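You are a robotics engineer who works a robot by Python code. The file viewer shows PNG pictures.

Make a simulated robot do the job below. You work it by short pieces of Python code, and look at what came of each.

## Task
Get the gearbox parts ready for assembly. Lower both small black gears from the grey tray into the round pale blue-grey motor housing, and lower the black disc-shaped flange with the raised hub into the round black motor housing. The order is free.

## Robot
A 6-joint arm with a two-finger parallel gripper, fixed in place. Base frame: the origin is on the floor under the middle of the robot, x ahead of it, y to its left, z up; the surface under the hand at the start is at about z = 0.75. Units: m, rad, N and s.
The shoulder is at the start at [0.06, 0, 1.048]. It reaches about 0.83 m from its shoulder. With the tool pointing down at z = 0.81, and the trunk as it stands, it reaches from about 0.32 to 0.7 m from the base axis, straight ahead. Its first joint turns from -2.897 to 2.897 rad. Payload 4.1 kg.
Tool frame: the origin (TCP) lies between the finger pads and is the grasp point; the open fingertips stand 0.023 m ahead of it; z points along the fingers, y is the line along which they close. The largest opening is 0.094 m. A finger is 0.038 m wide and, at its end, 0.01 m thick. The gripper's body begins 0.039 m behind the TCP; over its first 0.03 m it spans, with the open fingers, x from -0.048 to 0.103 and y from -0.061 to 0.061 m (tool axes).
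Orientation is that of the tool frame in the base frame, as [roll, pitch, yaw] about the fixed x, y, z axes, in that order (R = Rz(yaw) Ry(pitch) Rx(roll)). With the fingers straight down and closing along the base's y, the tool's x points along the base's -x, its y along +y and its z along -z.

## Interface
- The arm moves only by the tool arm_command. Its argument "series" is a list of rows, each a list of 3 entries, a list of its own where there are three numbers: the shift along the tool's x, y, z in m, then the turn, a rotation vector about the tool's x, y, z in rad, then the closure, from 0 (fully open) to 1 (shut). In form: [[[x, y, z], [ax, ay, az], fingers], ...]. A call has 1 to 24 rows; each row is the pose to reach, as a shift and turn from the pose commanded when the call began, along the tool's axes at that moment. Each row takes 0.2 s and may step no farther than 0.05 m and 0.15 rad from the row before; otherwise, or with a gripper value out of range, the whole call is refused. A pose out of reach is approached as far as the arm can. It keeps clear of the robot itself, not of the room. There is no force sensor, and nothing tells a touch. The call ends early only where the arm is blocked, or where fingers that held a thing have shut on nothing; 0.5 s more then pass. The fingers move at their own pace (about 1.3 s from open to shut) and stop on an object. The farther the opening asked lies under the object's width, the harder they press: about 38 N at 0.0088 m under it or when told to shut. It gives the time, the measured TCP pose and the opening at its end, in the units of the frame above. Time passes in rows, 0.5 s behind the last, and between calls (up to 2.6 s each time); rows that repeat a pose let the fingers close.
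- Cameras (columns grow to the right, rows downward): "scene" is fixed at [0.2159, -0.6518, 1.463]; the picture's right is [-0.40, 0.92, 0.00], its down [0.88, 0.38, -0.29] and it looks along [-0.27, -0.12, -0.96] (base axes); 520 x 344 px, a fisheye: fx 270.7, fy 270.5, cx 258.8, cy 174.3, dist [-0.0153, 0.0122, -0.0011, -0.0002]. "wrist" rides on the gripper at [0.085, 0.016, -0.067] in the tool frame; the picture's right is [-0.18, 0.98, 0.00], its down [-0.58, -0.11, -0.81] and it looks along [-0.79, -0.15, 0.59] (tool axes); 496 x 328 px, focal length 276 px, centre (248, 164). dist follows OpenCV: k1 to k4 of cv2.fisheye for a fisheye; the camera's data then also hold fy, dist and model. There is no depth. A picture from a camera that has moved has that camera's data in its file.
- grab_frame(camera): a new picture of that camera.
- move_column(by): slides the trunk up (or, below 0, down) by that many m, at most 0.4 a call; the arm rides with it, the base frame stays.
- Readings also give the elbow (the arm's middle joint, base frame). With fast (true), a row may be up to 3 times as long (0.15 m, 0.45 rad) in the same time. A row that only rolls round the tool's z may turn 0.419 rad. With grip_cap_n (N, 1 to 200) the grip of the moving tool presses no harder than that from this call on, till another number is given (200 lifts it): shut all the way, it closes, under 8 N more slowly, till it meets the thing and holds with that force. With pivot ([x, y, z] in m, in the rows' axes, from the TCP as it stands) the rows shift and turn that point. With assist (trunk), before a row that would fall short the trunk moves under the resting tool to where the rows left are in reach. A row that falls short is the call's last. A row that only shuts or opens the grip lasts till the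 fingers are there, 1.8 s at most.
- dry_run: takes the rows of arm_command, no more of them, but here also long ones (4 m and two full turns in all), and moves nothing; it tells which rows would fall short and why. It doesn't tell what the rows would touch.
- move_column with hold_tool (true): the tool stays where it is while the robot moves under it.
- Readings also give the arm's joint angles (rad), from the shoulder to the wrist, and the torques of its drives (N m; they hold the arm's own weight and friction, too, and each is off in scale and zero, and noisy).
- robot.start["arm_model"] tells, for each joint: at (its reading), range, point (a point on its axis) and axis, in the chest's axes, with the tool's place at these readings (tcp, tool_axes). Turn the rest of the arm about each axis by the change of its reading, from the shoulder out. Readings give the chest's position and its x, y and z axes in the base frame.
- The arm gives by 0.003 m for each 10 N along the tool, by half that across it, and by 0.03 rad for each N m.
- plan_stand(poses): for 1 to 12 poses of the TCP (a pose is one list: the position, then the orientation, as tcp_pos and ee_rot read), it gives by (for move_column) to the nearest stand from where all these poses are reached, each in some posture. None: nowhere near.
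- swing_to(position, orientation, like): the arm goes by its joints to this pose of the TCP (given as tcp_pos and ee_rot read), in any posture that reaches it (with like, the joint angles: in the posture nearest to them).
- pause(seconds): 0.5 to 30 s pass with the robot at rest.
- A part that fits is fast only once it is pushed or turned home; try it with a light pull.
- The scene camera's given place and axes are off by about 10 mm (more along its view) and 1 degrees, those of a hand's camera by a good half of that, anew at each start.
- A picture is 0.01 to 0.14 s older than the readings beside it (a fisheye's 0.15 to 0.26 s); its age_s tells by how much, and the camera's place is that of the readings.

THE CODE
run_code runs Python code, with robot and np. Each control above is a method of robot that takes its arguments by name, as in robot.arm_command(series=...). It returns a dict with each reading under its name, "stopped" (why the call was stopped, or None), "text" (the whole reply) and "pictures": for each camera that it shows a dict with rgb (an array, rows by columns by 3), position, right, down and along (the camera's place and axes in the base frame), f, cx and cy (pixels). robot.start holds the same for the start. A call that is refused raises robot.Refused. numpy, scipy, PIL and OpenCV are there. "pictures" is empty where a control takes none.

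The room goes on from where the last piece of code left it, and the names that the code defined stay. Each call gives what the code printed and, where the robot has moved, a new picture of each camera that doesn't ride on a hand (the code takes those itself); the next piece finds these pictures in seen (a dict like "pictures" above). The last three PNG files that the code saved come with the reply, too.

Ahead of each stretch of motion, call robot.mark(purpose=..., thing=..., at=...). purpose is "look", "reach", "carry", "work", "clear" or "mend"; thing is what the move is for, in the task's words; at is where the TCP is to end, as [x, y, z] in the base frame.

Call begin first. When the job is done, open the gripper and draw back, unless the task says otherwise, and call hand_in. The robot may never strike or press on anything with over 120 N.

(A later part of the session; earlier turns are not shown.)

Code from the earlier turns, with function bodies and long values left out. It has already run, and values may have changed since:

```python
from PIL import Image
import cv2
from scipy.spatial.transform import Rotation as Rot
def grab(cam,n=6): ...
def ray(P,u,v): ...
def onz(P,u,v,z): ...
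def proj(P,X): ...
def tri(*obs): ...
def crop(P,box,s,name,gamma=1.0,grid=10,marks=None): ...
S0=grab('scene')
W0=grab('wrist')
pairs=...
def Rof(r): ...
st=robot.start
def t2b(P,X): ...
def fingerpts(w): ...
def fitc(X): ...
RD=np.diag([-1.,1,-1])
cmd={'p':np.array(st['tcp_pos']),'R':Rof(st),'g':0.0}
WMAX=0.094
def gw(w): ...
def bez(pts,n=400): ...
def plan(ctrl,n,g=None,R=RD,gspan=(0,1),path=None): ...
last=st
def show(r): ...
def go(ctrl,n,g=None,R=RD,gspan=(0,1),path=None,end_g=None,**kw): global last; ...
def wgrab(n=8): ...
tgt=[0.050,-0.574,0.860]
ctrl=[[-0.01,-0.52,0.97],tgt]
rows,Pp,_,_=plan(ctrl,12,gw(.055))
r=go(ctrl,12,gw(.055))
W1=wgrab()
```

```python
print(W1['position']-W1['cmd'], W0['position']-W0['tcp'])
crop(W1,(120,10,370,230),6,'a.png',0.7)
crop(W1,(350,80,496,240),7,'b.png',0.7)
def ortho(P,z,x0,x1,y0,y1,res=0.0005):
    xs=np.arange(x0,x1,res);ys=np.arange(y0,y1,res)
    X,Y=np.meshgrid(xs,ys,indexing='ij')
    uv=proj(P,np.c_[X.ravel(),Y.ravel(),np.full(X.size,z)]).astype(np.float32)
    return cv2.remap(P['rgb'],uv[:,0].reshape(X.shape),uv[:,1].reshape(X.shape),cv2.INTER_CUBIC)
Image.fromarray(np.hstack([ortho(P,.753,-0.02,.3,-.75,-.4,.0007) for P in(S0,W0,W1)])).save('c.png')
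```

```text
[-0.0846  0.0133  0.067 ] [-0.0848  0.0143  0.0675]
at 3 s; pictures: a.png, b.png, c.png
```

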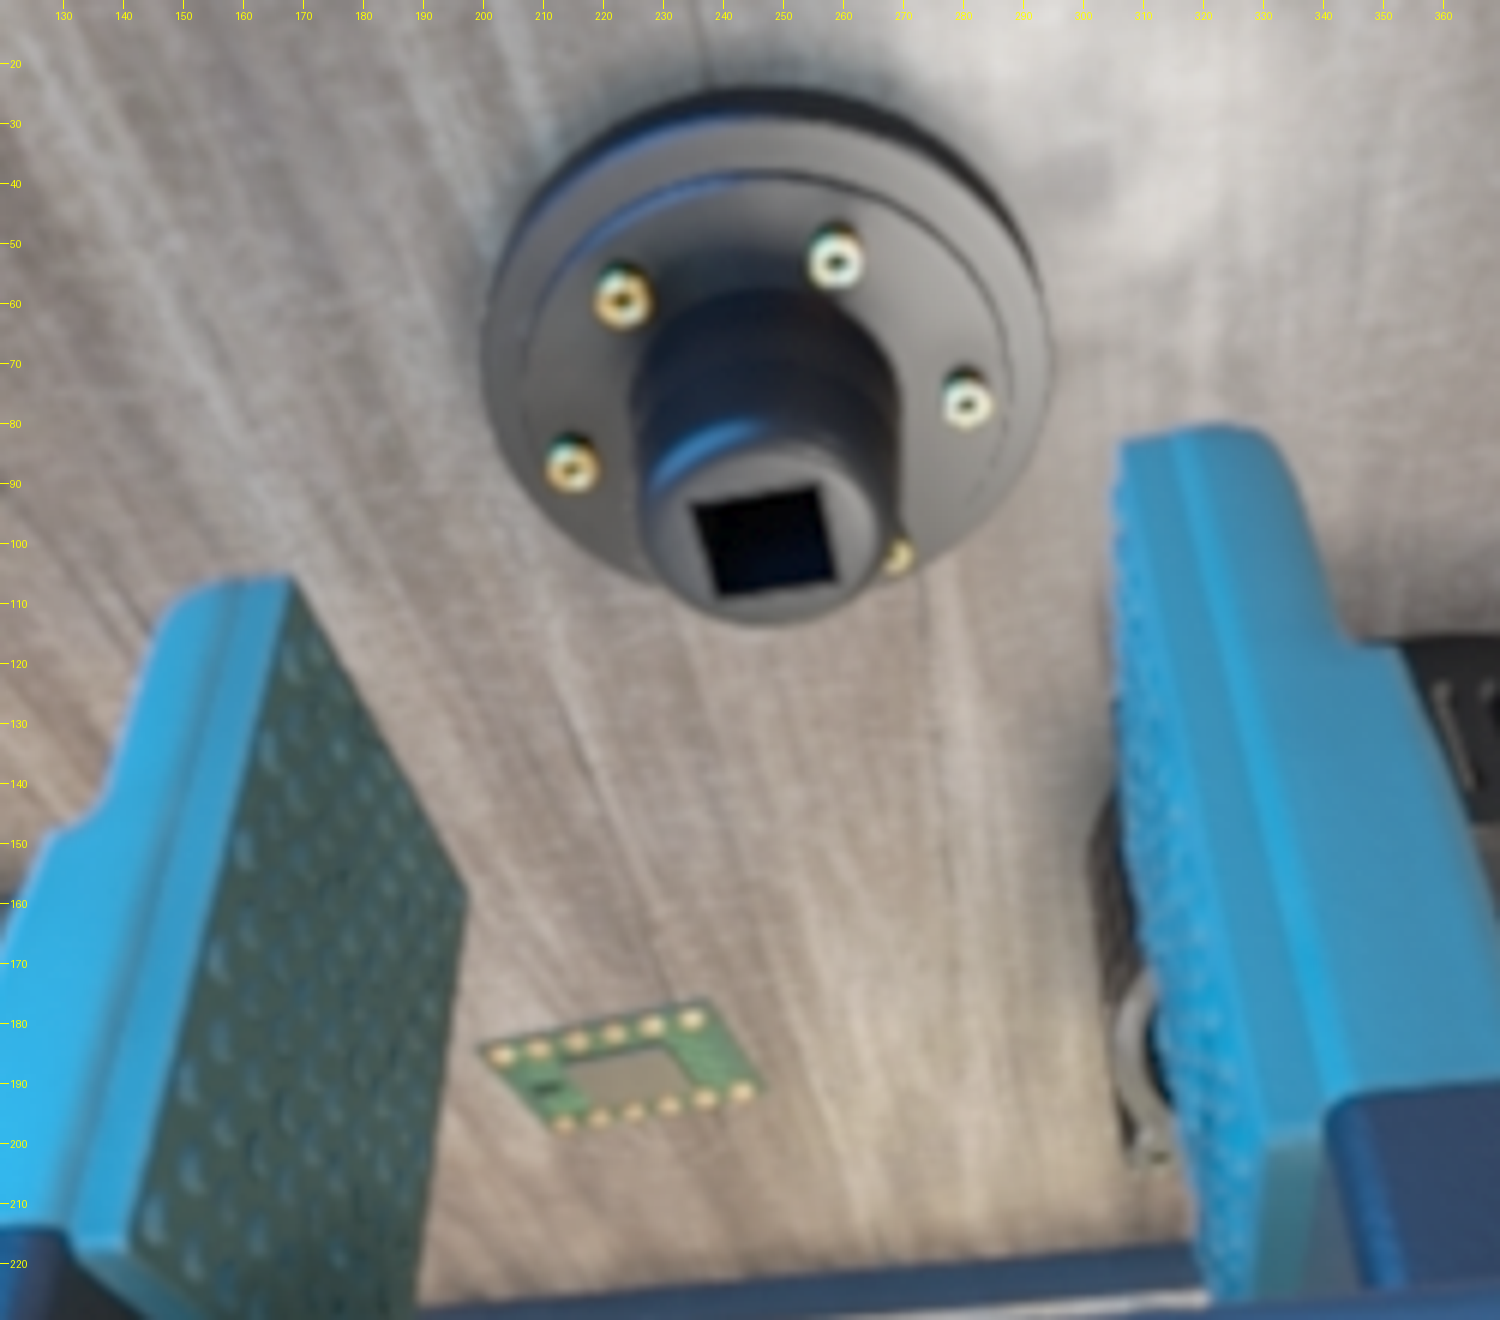

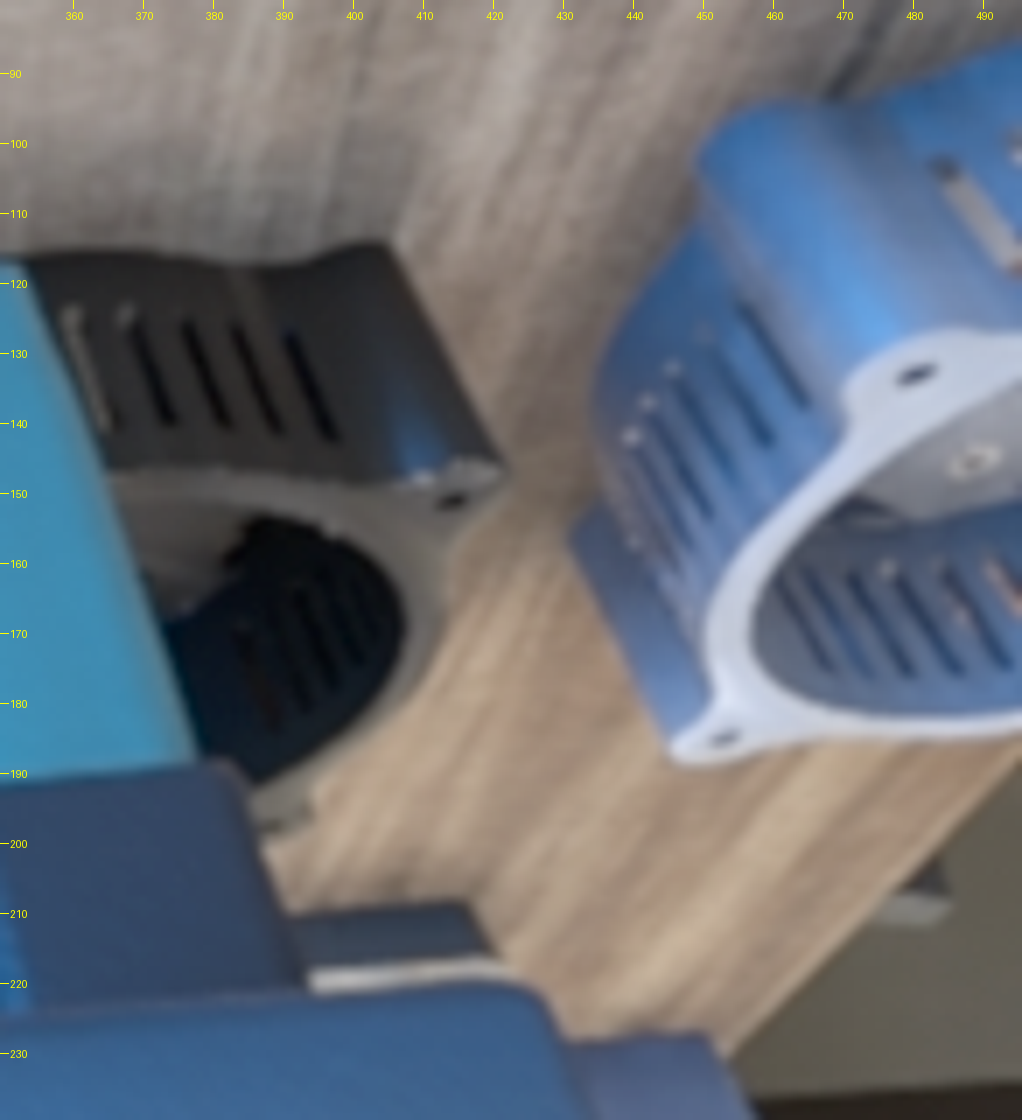

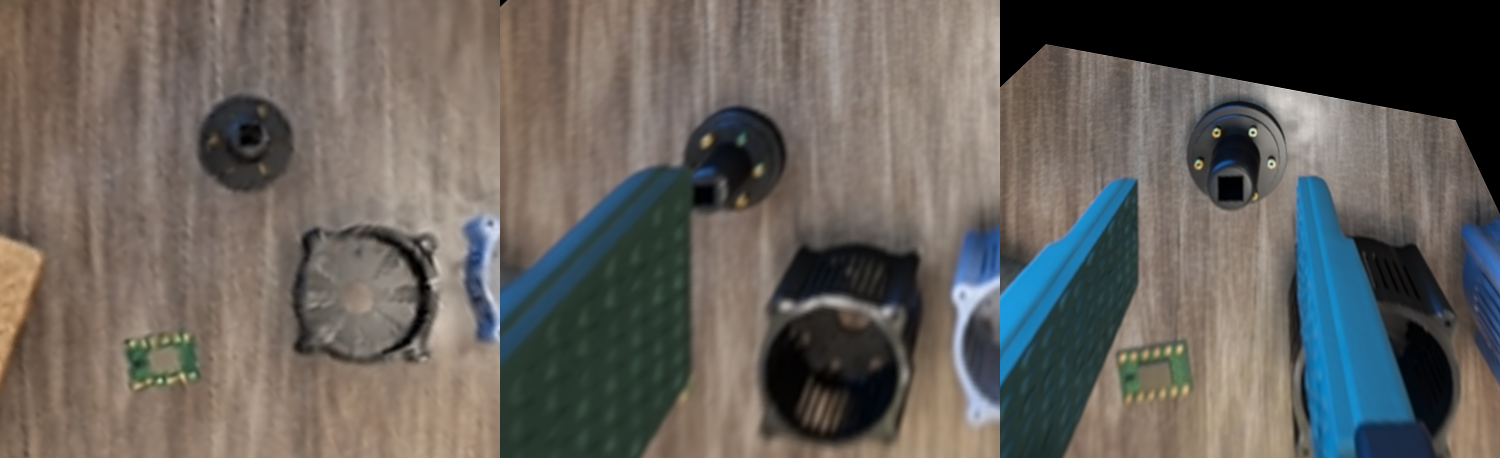

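```python
from scipy.optimize import least_squares
views={'S0':S0,'W0':W0,'W1':W1}
obs={
'bl1':{'S0':(353.8,260),'W0':(247,133.5),'W1':(480.2,133)},'bl2':{'S0':(378.3,265.7),'W0':(292.5,123.4)},
'bl3':{'S0':(371.3,292.8),'W0':(299.8,152)},'bl4':{'S0':(346.1,287.5),'W0':(259.3,159.5),'W1':(452.8,185)},
'g1':{'S0':(274.9,325.9),'W0':(216.5,200.5)},'g2':{'S0':(302.8,335.4),'W0':(248.7,197.3)},
'k2':{'S0':(337.3,259.3),'W0':(225,142),'W1':(414,151)},'k3':{'S0':(325.3,285.3),'W0':(232,166.5),'W1':(389,197)},
'k4':{'W0':(194.5,169.5),'W1':(312,202)},
'hub':{'S0':(306.3,216.3),'W0':(137.5,119.5),'W1':(247,100)},
'A':{'W0':(126.7,102.7),'W1':(223.2,59.4)},'B':{'W0':(140.3,100.3),'W1':(258.8,53)},'C':{'W0':(153.2,109),'W1':(280.6,76.8)},'D':{'W0':(152.6,119),'W1':(267.7,102)},
'p1':{'S0':(270,259),'W1':(234.8,179.2)},'p2':{'S0':(267.5,269.2),'W1':(243,191.5),'W0':(163.7,166.5)},
'bhole':{'S0':(358.3,276),'W0':(273.5,129)}}
# finger corners: view, side, sign of x, pixel
fobs=[('W0',-1,1,(126.5,113)),('W0',-1,-1,(163.5,164)),('W0',1,1,(358.5,74.5)),('W0',1,-1,(347.5,138)),
      ('W1',-1,1,(168,105.3)),('W1',-1,-1,(197.7,157.5)),('W1',1,1,(306,83))]
CT=np.array([0.0842,0.0144,-0.0675]); AX=np.array([[-0.1839,0.9829,0.0015],[-0.5825,-0.1077,-0.8057],[-0.7918,-0.1491,0.5924]])
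def corr(P,d,e=np.zeros(6)):
    A=np.array([P['right'],P['down'],P['along']]).T
    A2=Rot.from_rotvec(e[3:]).as_matrix()@A@Rot.from_rotvec(d[3:6]).as_matrix()
    Q=dict(P);Q['position']=P['position']+A@d[:3]+e[:3];Q['right'],Q['down'],Q['along']=A2.T;return Q
TC0=dict(position=CT,right=AX[0],down=AX[1],along=AX[2],f=275.5,cx=248.,cy=164.)
def BA(verbose=True):
    global dW,dS,pts,CV,TC
    names=list(obs);wv=[v for v in views if v[0]=='W']
    X0=np.array([tri(*[(views[v],*uv) for v,uv in obs[n].items()])[0] for n in names])
    def un(x):
        e=x[14:14+6*len(wv)].reshape(-1,6)
        cv={v:(corr(P,x[6:12]) if v[0]=='S' else corr(P,x[:6],e[wv.index(v)])) for v,P in views.items()}
        return cv,e,x[14+6*len(wv):].reshape(-1,3)
    def res(x):
        cv,e,X=un(x);r=[]
        for n,p in zip(names,X):
            for v,uv in obs[n].items(): r+=list((proj(cv[v],p)[0]-uv)/.5)
        tc=corr(TC0,x[:6])
        for v,s,sx,uv in fobs: r+=list((proj(tc,[sx*(.019+x[12]),s*views[v]['width']/2,.023+x[13]])[0]-uv)/1.2)
        r+=list(x[:3]/.005)+list(x[3:6]/.01)+list(x[6:9]/.012)+list(x[9:12]/.017)+list(x[12:14]/.001)+list((e/np.array([.0006]*3+[.001]*3)).ravel())
        return np.array(r)
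    s=least_squares(res,np.r_[np.zeros(14+6*len(wv)),X0.ravel()],loss='soft_l1',x_scale=1e-3)
    CV,e,X=un(s.x);dW=s.x[:6];dS=s.x[6:12];pts=dict(zip(names,X));TC=corr(TC0,dW)
    sd=np.sqrt(np.diag(np.linalg.inv(s.jac.T@s.jac)))
    if verbose:
        print('cost',s.cost,'dW',dW.round(4),sd[:6].round(4),'dS',dS.round(4),s.x[12:14].round(4),'cam in tool',TC['position'].round(4))
        print(e.round(4))
        for n in names: print(n,pts[n].round(4),{v:(proj(CV[v],pts[n])[0]-uv).round(1).tolist() for v,uv in obs[n].items()})
        print([(proj(TC,[sx*(.019+s.x[12]),sd_*views[v]['width']/2,.023+s.x[13]])[0]-uv).round(1).tolist() for v,sd_,sx,uv in fobs])
np.set_printoptions(suppress=True,linewidth=160)
BA()
zb=np.mean([pts[k][2] for k in 'ABC'])
print(fitc([onz(CV['W1'],*uv,zb) for uv in[(223.2,59.4),(258.8,53),(280.6,76.8),(214.8,87.3)]]))
def onx(P,u,v,x):
    o,d=ray(P,u,v); return o+d*(x-o[0])/d[0]
for uv in [(306,83),(325,80),(335,88),(344,116),(353,118),(378,188),(383,189),(331,199),(168,105.3),(147,112),(136,145),(128,149),(140.5,218),(104,215)]: print(uv,onx(TC,*uv,.018).round(4))
```

```text
cost 8.12660946540768 dW [ 0.0039 -0.0051 -0.0008  0.0023 -0.0059  0.0113] [0.0006 0.001  0.0009 0.005  0.004  0.0052] dS [-0.0021 -0.0024 -0.011  -0.0012  0.0005  0.0044] [-0.0009 -0.    ] cam in tool [ 0.0871  0.0189 -0.0639]
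[[-0.     -0.0001  0.     -0.0002 -0.      0.    ]
 [ 0.      0.0001 -0.0001  0.0001  0.0001 -0.0001]]
bl1 [ 0.1426 -0.4168  0.785 ] {'S0': [-0.3, 0.0], 'W0': [-0.0, -0.3], 'W1': [0.1, 0.1]}
bl2 [ 0.1341 -0.3418  0.7857] {'S0': [0.1, 0.0], 'W0': [-0.0, -0.0]}
bl3 [ 0.209  -0.3338  0.7858] {'S0': [-0.0, -0.0], 'W0': [0.0, 0.0]}
bl4 [ 0.2173 -0.4085  0.785 ] {'S0': [-0.0, 0.0], 'W0': [-0.0, 0.0], 'W1': [0.0, -0.0]}
g1 [ 0.3789 -0.5397  0.7692] {'S0': [-0.0, -0.1], 'W0': [0.1, 0.0]}
g2 [ 0.3782 -0.4602  0.7698] {'S0': [0.1, 0.1], 'W0': [-0.1, -0.0]}
k2 [ 0.1564 -0.4584  0.7843] {'S0': [0.4, 0.4], 'W0': [-0.3, -0.4], 'W1': [-0.0, 0.1]}
k3 [ 0.2293 -0.4633  0.7849] {'S0': [0.4, -0.1], 'W0': [0.2, 0.2], 'W1': [-0.2, -0.0]}
k4 [ 0.2279 -0.5393  0.7828] {'W0': [-0.1, 0.5], 'W1': [0.0, -0.2]}
hub [ 0.0806 -0.5795  0.782 ] {'S0': [-0.3, -0.1], 'W0': [-0.2, -0.1], 'W1': [0.1, 0.0]}
A [ 0.0605 -0.5912  0.7629] {'W0': [-0.0, -0.1], 'W1': [0.0, 0.0]}
B [ 0.0603 -0.5678  0.7633] {'W0': [0.0, 0.1], 'W1': [-0.0, -0.0]}
C [ 0.08   -0.5561  0.7643] {'W0': [0.0, 0.1], 'W1': [-0.0, -0.1]}
D [ 0.1008 -0.5678  0.7636] {'W0': [0.0, 0.1], 'W1': [-0.0, -0.1]}
p1 [ 0.2183 -0.6215  0.7497] {'S0': [0.0, 0.0], 'W1': [-0.0, -0.0]}
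p2 [ 0.2456 -0.6177  0.7506] {'S0': [-0.2, -0.3], 'W1': [0.0, 0.0], 'W0': [0.3, 0.0]}
bhole [ 0.1761 -0.375   0.7523] {'S0': [0.0, 0.0], 'W0': [-0.0, -0.0]}
[[-0.8, -0.7], [-0.2, -1.4], [-0.3, 0.1], [1.5, 0.7], [0.8, 0.0], [0.7, 0.6], [-1.0, 0.2]]
(array([ 0.0804, -0.5794]), np.float64(0.0233), np.float64(0.0))
(306, 83) [0.018  0.028  0.0231]
(325, 80) [0.018  0.0351 0.023 ]
(335, 88) [0.018  0.0377 0.0177]
(344, 116) [0.018  0.0379 0.0031]
(353, 118) [0.018  0.0405 0.0017]
(378, 188) [ 0.018   0.041  -0.0252]
(383, 189) [ 0.018   0.0421 -0.0256]
(331, 199) [ 0.018   0.0283 -0.0271]
(168, 105.3) [ 0.018  -0.0281  0.0232]
(147, 112) [ 0.018  -0.0369  0.0211]
(136, 145) [ 0.018  -0.0373  0.0033]
(128, 149) [ 0.018  -0.0402  0.0018]
(140.5, 218) [ 0.018  -0.0279 -0.0273]
(104, 215) [ 0.018 -0.041 -0.025]
at 3 s; pictures: none, as the robot has not moved
```

```python
def circ(c,r,z,n=48):
    t=np.linspace(0,2*np.pi,n,endpoint=False);return np.c_[c[0]+r*np.cos(t),c[1]+r*np.sin(t),np.full(n,z)]
FL=np.array([.0804,-.5794])
print(fitc([onz(CV['W0'],*uv,.785) for uv in[(250.3,143),(299.3,140),(275,125.5),(274,158.3)]]))
print(fitc([onz(CV['W0'],*uv,.7845) for uv in[(185.2,154),(230.5,158),(207,142.5),(209,170)]]))
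KH=np.array([.1912,-.4985]);BH=np.array([.1758,-.3752])
M=np.vstack([circ(FL,.033,.757),circ(FL,.033,.75),circ(FL,.013,.780,24),circ(FL,.0145,.760,24),circ(KH,.0415,.7845),circ(BH,.0425,.7853)])
crop(CV['W1'],(180,10,496,220),5,'a.png',.6,20,proj(CV['W1'],M))
crop(CV['W0'],(110,80,320,200),7,'b.png',.6,20,proj(CV['W0'],M))
crop(CV['S0'],(280,195,390,305),8,'c.png',.7,10,proj(CV['S0'],M))
```

```text
(array([ 0.1767, -0.3751]), np.float64(0.0425), np.float64(0.0005))
(array([ 0.1919, -0.4997]), np.float64(0.0411), np.float64(0.0001))
at 3 s; pictures: a.png, b.png, c.png
```

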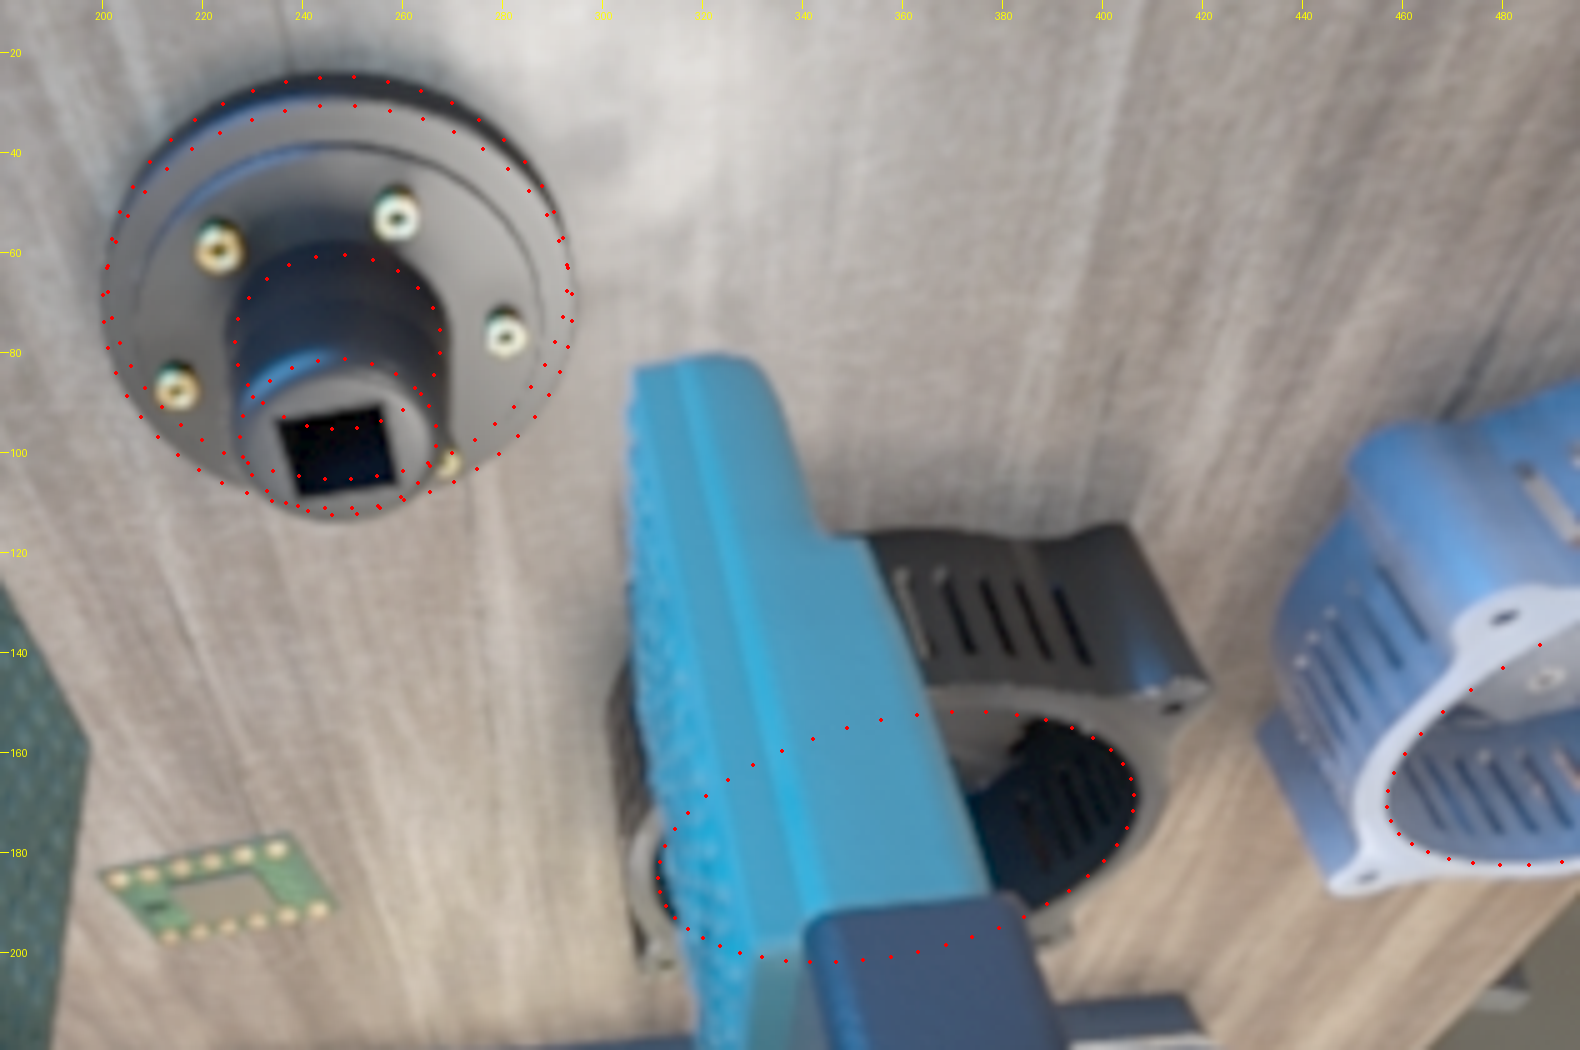

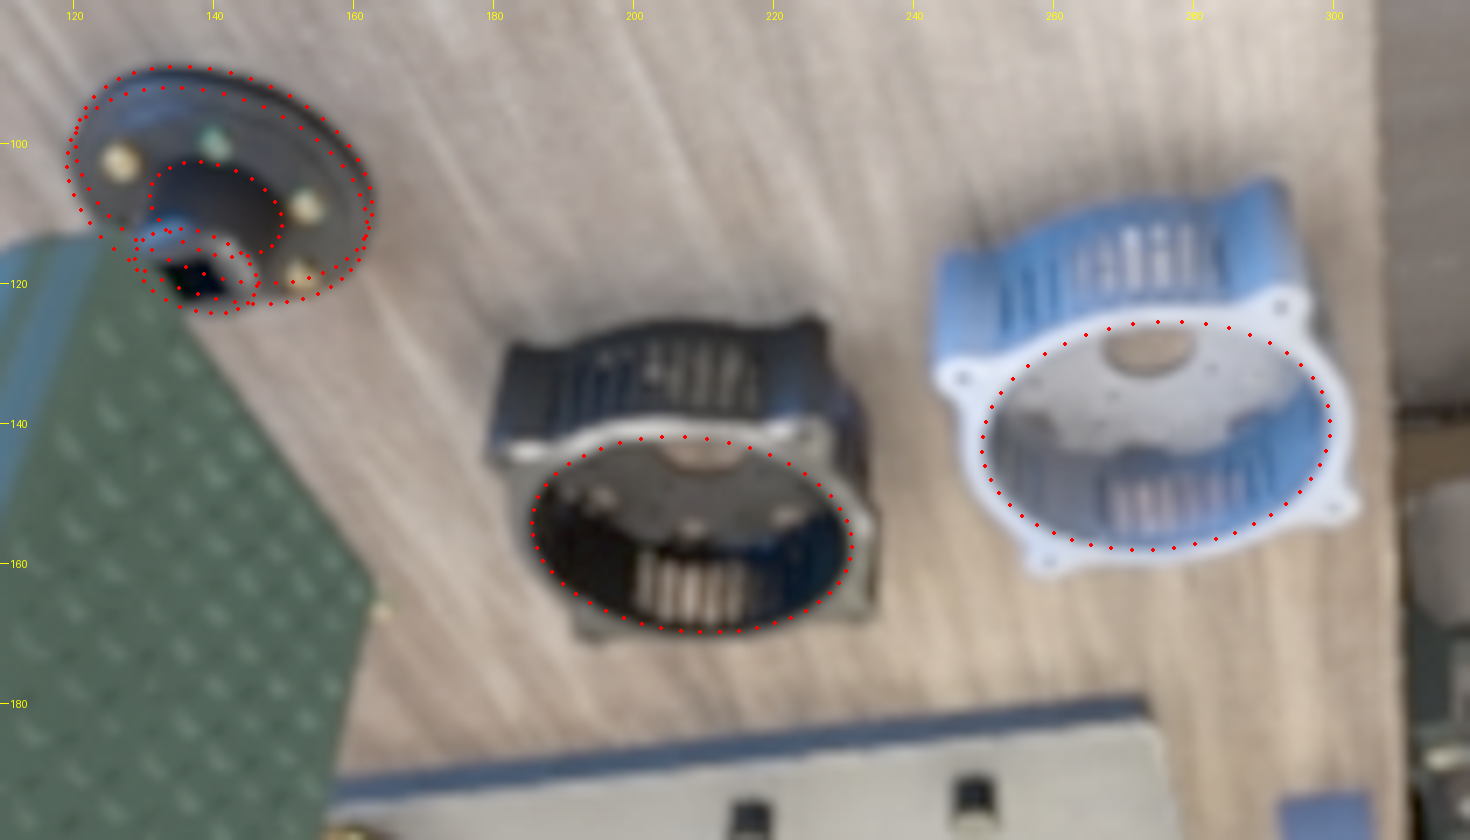

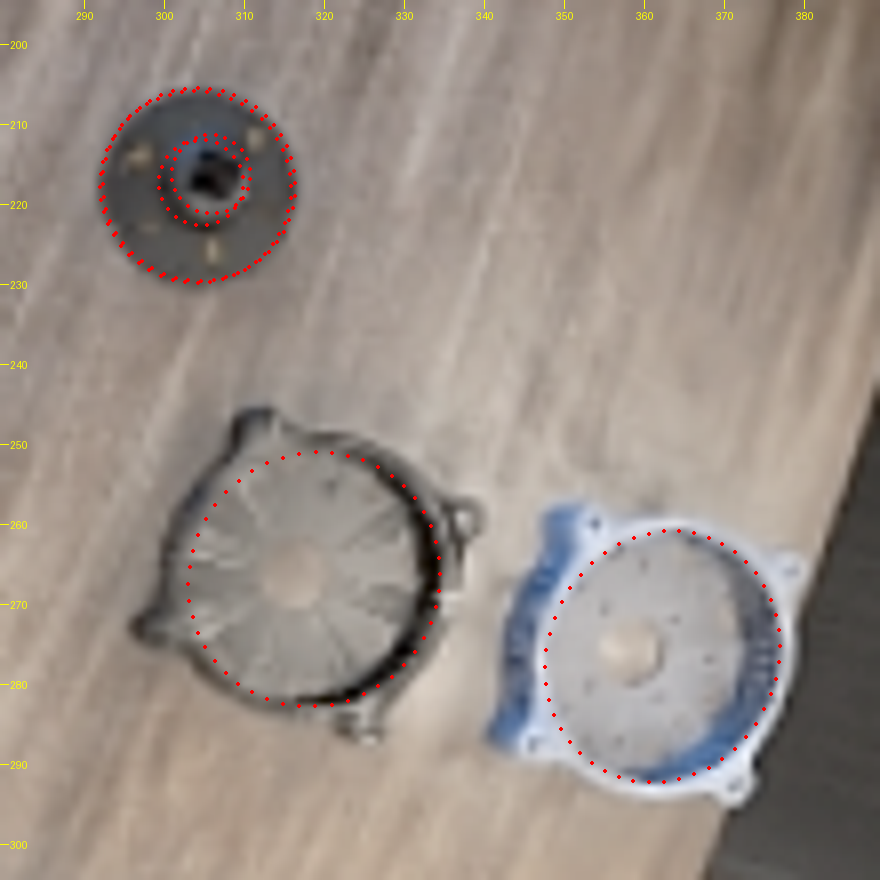

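```python
OFF=np.array([.0005,.0008,.0004])
tgt=np.r_[FL,.789]+OFF
robot.mark(purpose='reach',thing='black disc-shaped flange with the raised hub',at=tgt.tolist())
r=go([tgt+[0,0,.045],tgt],7,gw(.044),end_g=1.0,grip_cap_n=20)
W2=wgrab();views['W2']=W2;C2=corr(W2,dW)
print(W2['position']-W2['cmd'])
M=np.vstack([circ(FL,.033,.7555),circ(FL,.013,.780,24),circ(KH,.0415,.7845)])
crop(C2,(0,0,496,328),3,'a.png',.6,20,proj(C2,M))
```

```text
{'stopped': None, 'time': 5.9, 'tcp_pos': [0.0793, -0.5788, 0.7911], 'ee_rot': [3.138, -0.002, 3.139], 'width': 0.0311, 'joint torques': [0.49, -20.78, -1.33, -6.68, 0.06, 0.19, 0.05]}
[-0.0858  0.0128  0.0686]
at 6 s; pictures: scene, a.png
```

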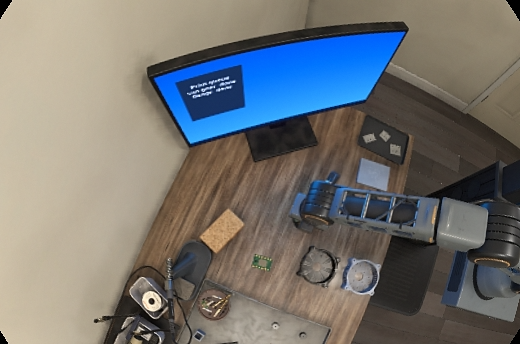

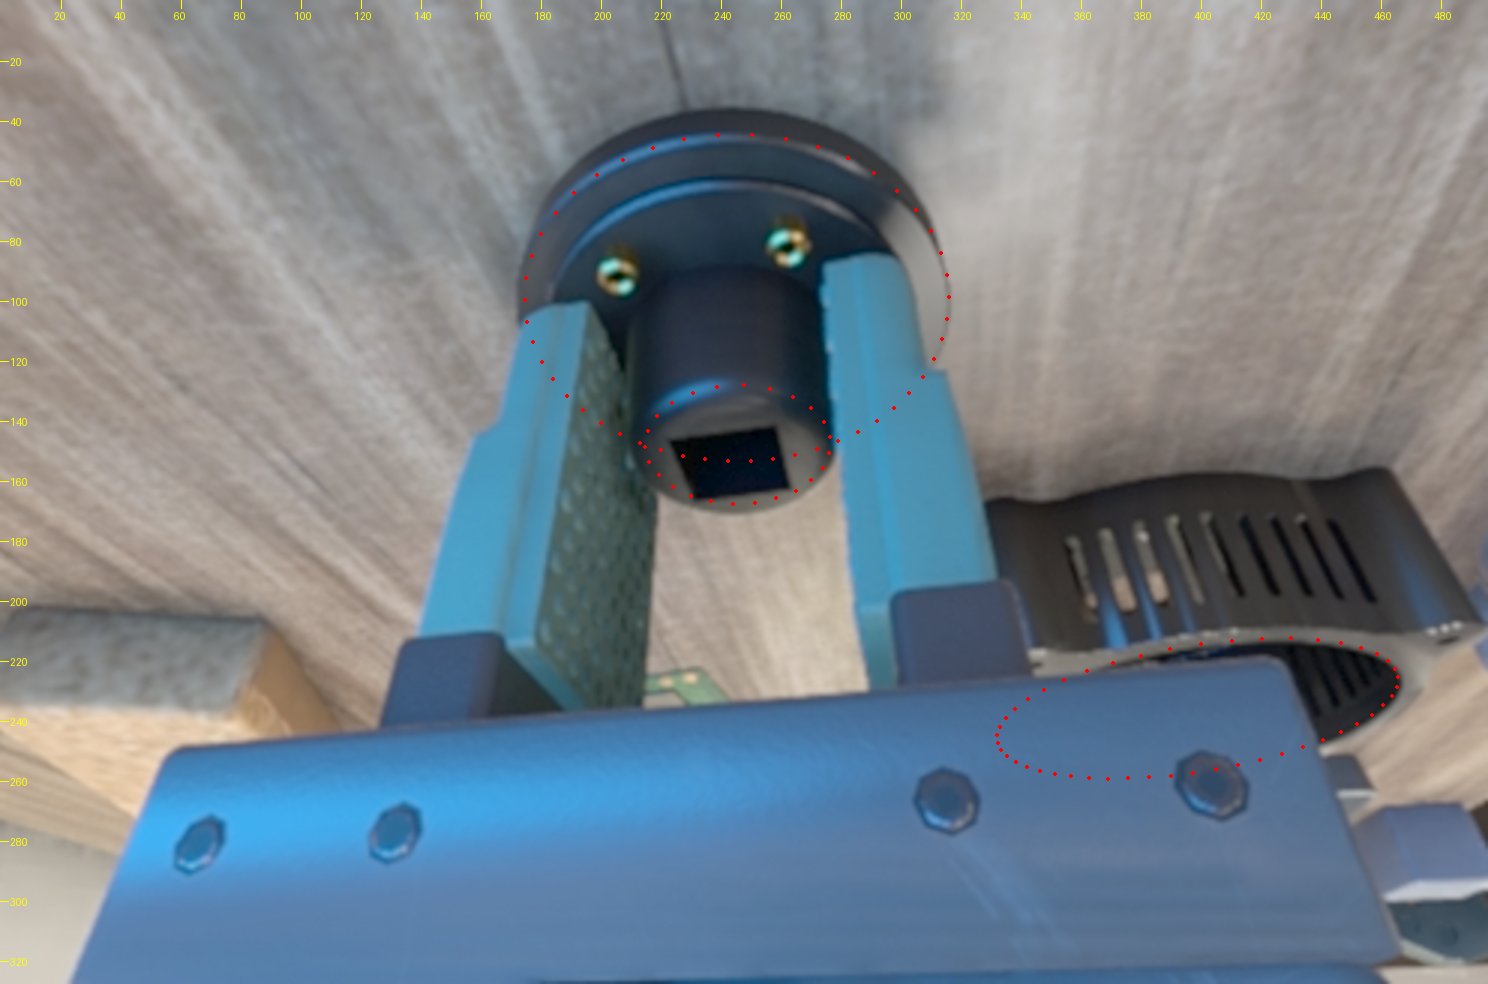

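```python
tgt=np.r_[KH,.843]+OFF
p=cmd['p']
ctrl=[p+[0,0,.085],tgt+[-.015,-.011,.04],tgt]
rows,Pp,_,_=plan(ctrl,10);print(Pp.round(3))
robot.mark(purpose='carry',thing='black disc-shaped flange with the raised hub',at=tgt.tolist())
r=go(ctrl,10)
W3=wgrab();C3=corr(W3,dW)
print(W3['position']-W3['cmd'])
dl=W3['position']-W2['position']
M=np.vstack([circ(FL,.033,.7555)+dl,circ(BH,.0425,.7853),circ(KH,.0415,.7845),circ(KH,.0415,.753)])
crop(C3,(0,0,496,328),3,'a.png',.55,20,proj(C3,M))
crop(C3,(150,0,496,200),5,'b.png',.55,10)
```

```text
[[ 0.081 -0.579  0.794]
 [ 0.082 -0.577  0.807]
 [ 0.088 -0.573  0.827]
 [ 0.102 -0.563  0.846]
 [ 0.123 -0.548  0.86 ]
 [ 0.146 -0.531  0.866]
 [ 0.167 -0.516  0.864]
 [ 0.182 -0.505  0.857]
 [ 0.19  -0.499  0.847]
 [ 0.192 -0.498  0.843]]
{'stopped': None, 'time': 8.2, 'tcp_pos': [0.1928, -0.4981, 0.845], 'ee_rot': [3.138, -0.002, 3.139], 'width': 0.0311, 'joint torques': [0.59, -19.06, -1.32, -5.98, 0.08, 0.08, 0.04]}
[-0.0837  0.0139  0.0681]
at 8 s; pictures: scene, a.png, b.png
```

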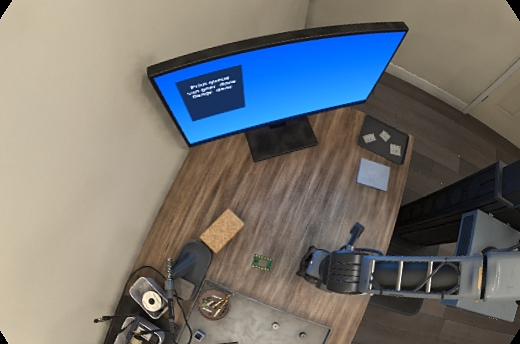

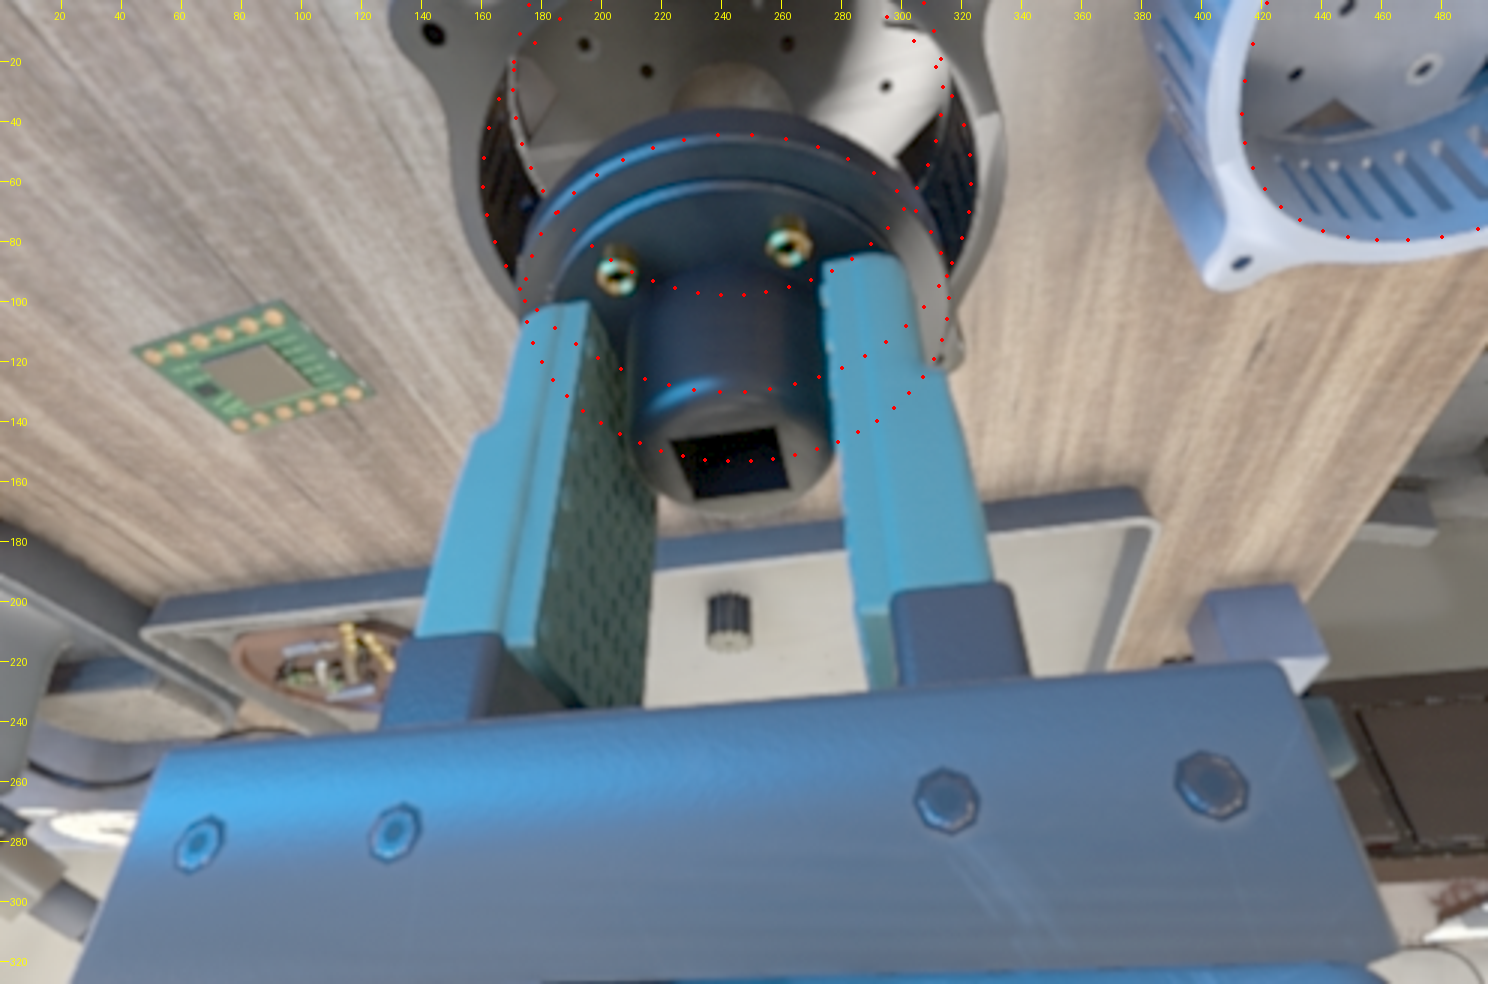

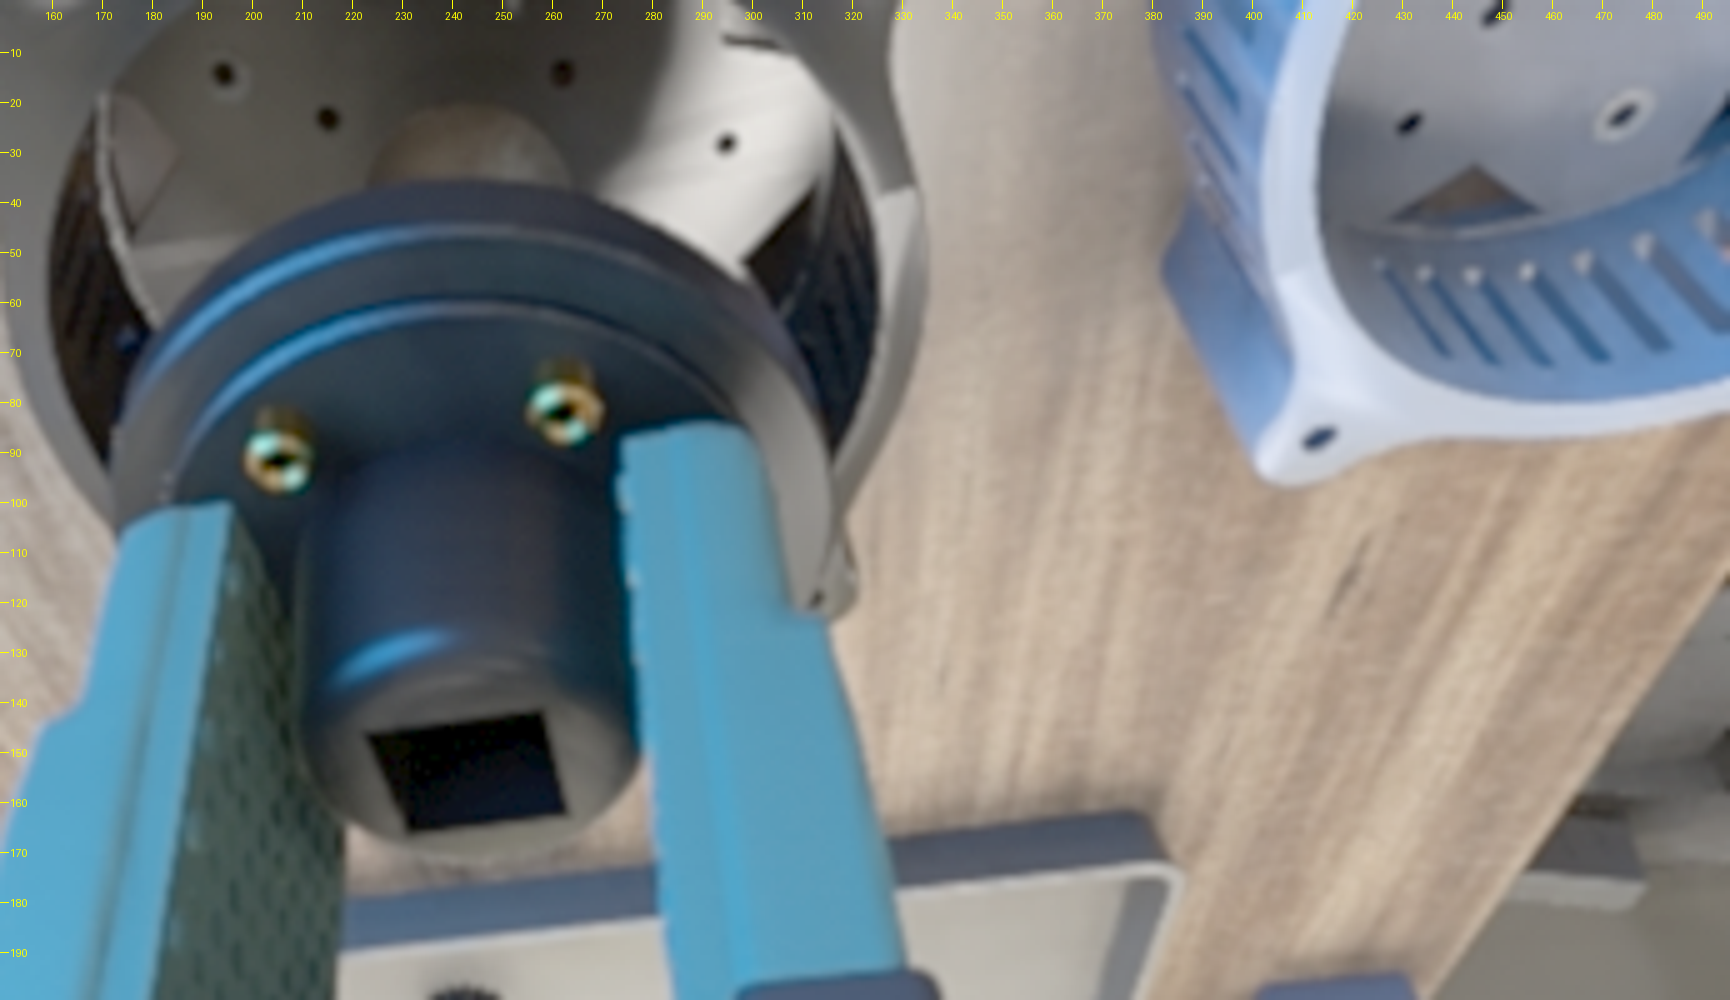

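```python
views['W3']=W3
obs['bl4']['W3']=(413.3,87.1);obs['k3']['W3']=(312.5,119.3);obs['p1']['W3']=(90.7,105.3);obs['p2']['W3']=(117.3,130.5);obs['g1']['W3']=(242.7,213.5)
obs['p3']={'W1':(203.2,185.3),'W3':(50.7,118.3)};obs['p4']={'W1':(213.7,196.8),'W3':(79.3,141.2)}
obs['k1']={'W3':(144,10.7),'W0':(183,146.5),'S0':(313,247.7)}
fobs+=[('W3',-1,1,(195.5,100)),('W3',1,1,(273.7,86.5))]
BA()
zk=np.mean([pts[k][2] for k in('k1','k2','k3')])
print((pts['k1']+pts['k3'])/2,(pts['k2']+pts['k4'])/2)
print(fitc([onz(CV['W3'],*uv,zk) for uv in[(159,55),(163,32),(170,17),(182,1),(163,75),(170,90),(297,1),(310,13),(320,29),(325.5,52),(323,73),(317,90)]]))
for z in(.750,.752,.754,.756,.758):
    print(z,fitc([onz(CV['W3'],*uv,z) for uv in[(223,36),(226,28.5),(232,23),(242,20),(252,22),(259,27.5),(263.5,35)]]))
print('TCP via cam',W3['position']-W3['R']@CT,W2['position']-W2['R']@CT)
print('flange now',onz(CV['W3'],205.2,91.3,.7633+dl[2]),onz(CV['W3'],262.3,81.7,.7633+dl[2]),pts['A'],pts['B'])
```

```text
cost 13.832455317969492 dW [ 0.0039 -0.0049 -0.0007  0.0037 -0.0053  0.0103] [0.0004 0.0009 0.0009 0.0031 0.0028 0.0044] dS [-0.0006 -0.0018 -0.013  -0.0007 -0.0027  0.0043] [-0.0008 -0.    ] cam in tool [ 0.0869  0.0189 -0.064 ]
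[[-0.0001 -0.      0.0001 -0.0001 -0.0002  0.0001]
 [ 0.0002  0.0001 -0.0003  0.0004  0.0002 -0.0002]
 [ 0.     -0.     -0.      0.     -0.      0.    ]
 [-0.0002 -0.0001  0.0001 -0.0004  0.      0.0001]]
bl1 [ 0.143  -0.4164  0.7843] {'S0': [-0.3, -0.0], 'W0': [0.0, -0.3], 'W1': [0.0, 0.1]}
bl2 [ 0.1345 -0.3414  0.7849] {'S0': [0.0, 0.0], 'W0': [-0.0, -0.0]}
bl3 [ 0.2096 -0.3332  0.7848] {'S0': [-0.1, -0.1], 'W0': [0.1, 0.0]}
bl4 [ 0.2179 -0.4081  0.7842] {'S0': [-0.1, -0.0], 'W0': [0.0, 0.1], 'W1': [-0.1, 0.0], 'W3': [0.0, -0.0]}
g1 [ 0.3804 -0.5394  0.7679] {'S0': [-0.1, -0.1], 'W0': [0.1, 0.1], 'W3': [0.0, -0.0]}
g2 [ 0.3795 -0.4597  0.7685] {'S0': [0.0, 0.0], 'W0': [-0.0, -0.0]}
k2 [ 0.1568 -0.4581  0.7836] {'S0': [0.4, 0.4], 'W0': [-0.2, -0.4], 'W1': [-0.0, 0.1]}
k3 [ 0.231  -0.4629  0.7842] {'S0': [0.3, 0.2], 'W0': [0.3, 0.6], 'W1': [-0.4, 0.5], 'W3': [0.0, -0.5]}
k4 [ 0.2284 -0.539   0.7821] {'W0': [-0.1, 0.5], 'W1': [0.0, -0.2]}
hub [ 0.0811 -0.5794  0.7813] {'S0': [-0.3, -0.1], 'W0': [-0.2, -0.1], 'W1': [0.1, 0.0]}
A [ 0.0609 -0.5911  0.7623] {'W0': [-0.0, -0.1], 'W1': [0.0, 0.0]}
B [ 0.0606 -0.5678  0.7628] {'W0': [0.0, 0.1], 'W1': [-0.0, -0.0]}
C [ 0.0803 -0.556   0.7637] {'W0': [0.0, 0.1], 'W1': [-0.0, -0.1]}
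D [ 0.1012 -0.5677  0.763 ] {'W0': [0.0, 0.1], 'W1': [-0.0, -0.1]}
p1 [ 0.2192 -0.6214  0.7485] {'S0': [0.1, 0.0], 'W1': [0.0, -0.1], 'W3': [-0.0, 0.1]}
p2 [ 0.2477 -0.6175  0.7485] {'S0': [-0.3, 0.1], 'W1': [0.3, -0.2], 'W0': [0.6, -0.0], 'W3': [-0.3, 0.1]}
bhole [ 0.1767 -0.3746  0.7512] {'S0': [-0.0, -0.0], 'W0': [0.0, 0.0]}
p3 [ 0.2251 -0.6612  0.748 ] {'W1': [0.1, -0.2], 'W3': [-0.1, 0.1]}
p4 [ 0.253  -0.6568  0.7487] {'W1': [0.0, -0.0], 'W3': [-0.0, 0.0]}
k1 [ 0.1503 -0.532   0.7869] {'W3': [0.1, 0.1], 'W0': [-0.7, -0.3], 'S0': [0.4, -0.3]}
[[-1.1, -1.1], [-0.4, -1.4], [-0.2, -0.3], [1.4, 0.8], [0.5, -0.4], [0.6, 0.6], [-1.0, -0.2], [1.1, 0.4], [-0.4, 1.5]]
[ 0.19062701 -0.49745386  0.78556198] [ 0.19263461 -0.49855484  0.78285789]
(array([ 0.1892, -0.498 ]), np.float64(0.0419), np.float64(0.0003))
0.75 (array([ 0.1919, -0.4984]), np.float64(0.0124), np.float64(0.0001))
0.752 (array([ 0.1908, -0.4982]), np.float64(0.0123), np.float64(0.0001))
0.754 (array([ 0.1897, -0.4979]), np.float64(0.0121), np.float64(0.0001))
0.756 (array([ 0.1886, -0.4977]), np.float64(0.012), np.float64(0.0001))
0.758 (array([ 0.1875, -0.4974]), np.float64(0.0118), np.float64(0.0001))
TCP via cam [ 0.19202774 -0.49817531  0.84378044] [ 0.07912774 -0.58017531  0.79028044]
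flange now [ 0.17320344 -0.51016067  0.8168    ] [ 0.17328013 -0.48653214  0.8168    ] [ 0.06088622 -0.59114191  0.76233371] [ 0.06061676 -0.56776892  0.76280848]
at 8 s; pictures: none, as the robot has not moved
```

```python
tgt=np.array([.1905,-.4977,.7925])
robot.mark(purpose='carry',thing='black disc-shaped flange with the raised hub',at=tgt.tolist())
r=go([tgt+[0,0,.03],tgt],7)
W4=wgrab();C4=corr(W4,dW)
print('TCP via cam',W4['position']-W4['R']@CT)
dl=W4['position']-W2['position']
M=np.vstack([circ(FL,.033,.7555)+dl,circ([.1905,-.498],.0418,.784)])
crop(C4,(100,0,400,240),5,'a.png',.55,10,proj(C4,M))
def shift(Pa,Pb,box):
    a=cv2.cvtColor(Pa['rgb'],cv2.COLOR_RGB2GRAY);b=cv2.cvtColor(Pb['rgb'],cv2.COLOR_RGB2GRAY)
    t=a[box[1]:box[3],box[0]:box[2]];s=b[box[1]-8:box[3]+8,box[0]-8:box[2]+8]
    f=lambda i:cv2.resize(i,None,fx=4,fy=4,interpolation=cv2.INTER_CUBIC)
    m=cv2.matchTemplate(f(s),f(t),cv2.TM_CCOEFF_NORMED);_,v,_,l=cv2.minMaxLoc(m);return np.array(l)/4-8,round(v,2)
print(shift(W3,W4,(218,138,268,168)))
```

```text
{'stopped': None, 'time': 9.8, 'tcp_pos': [0.1904, -0.4982, 0.7948], 'ee_rot': [-3.138, 0.002, 3.138], 'width': 0.0311, 'joint torques': [-0.01, -17.26, -1.42, -5.13, -0.05, 0.0, 0.11]}
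TCP via cam [ 0.18998158 -0.4974453   0.7952207 ]
(array([0., 0.]), 0.98)
at 10 s; pictures: scene, a.png
```

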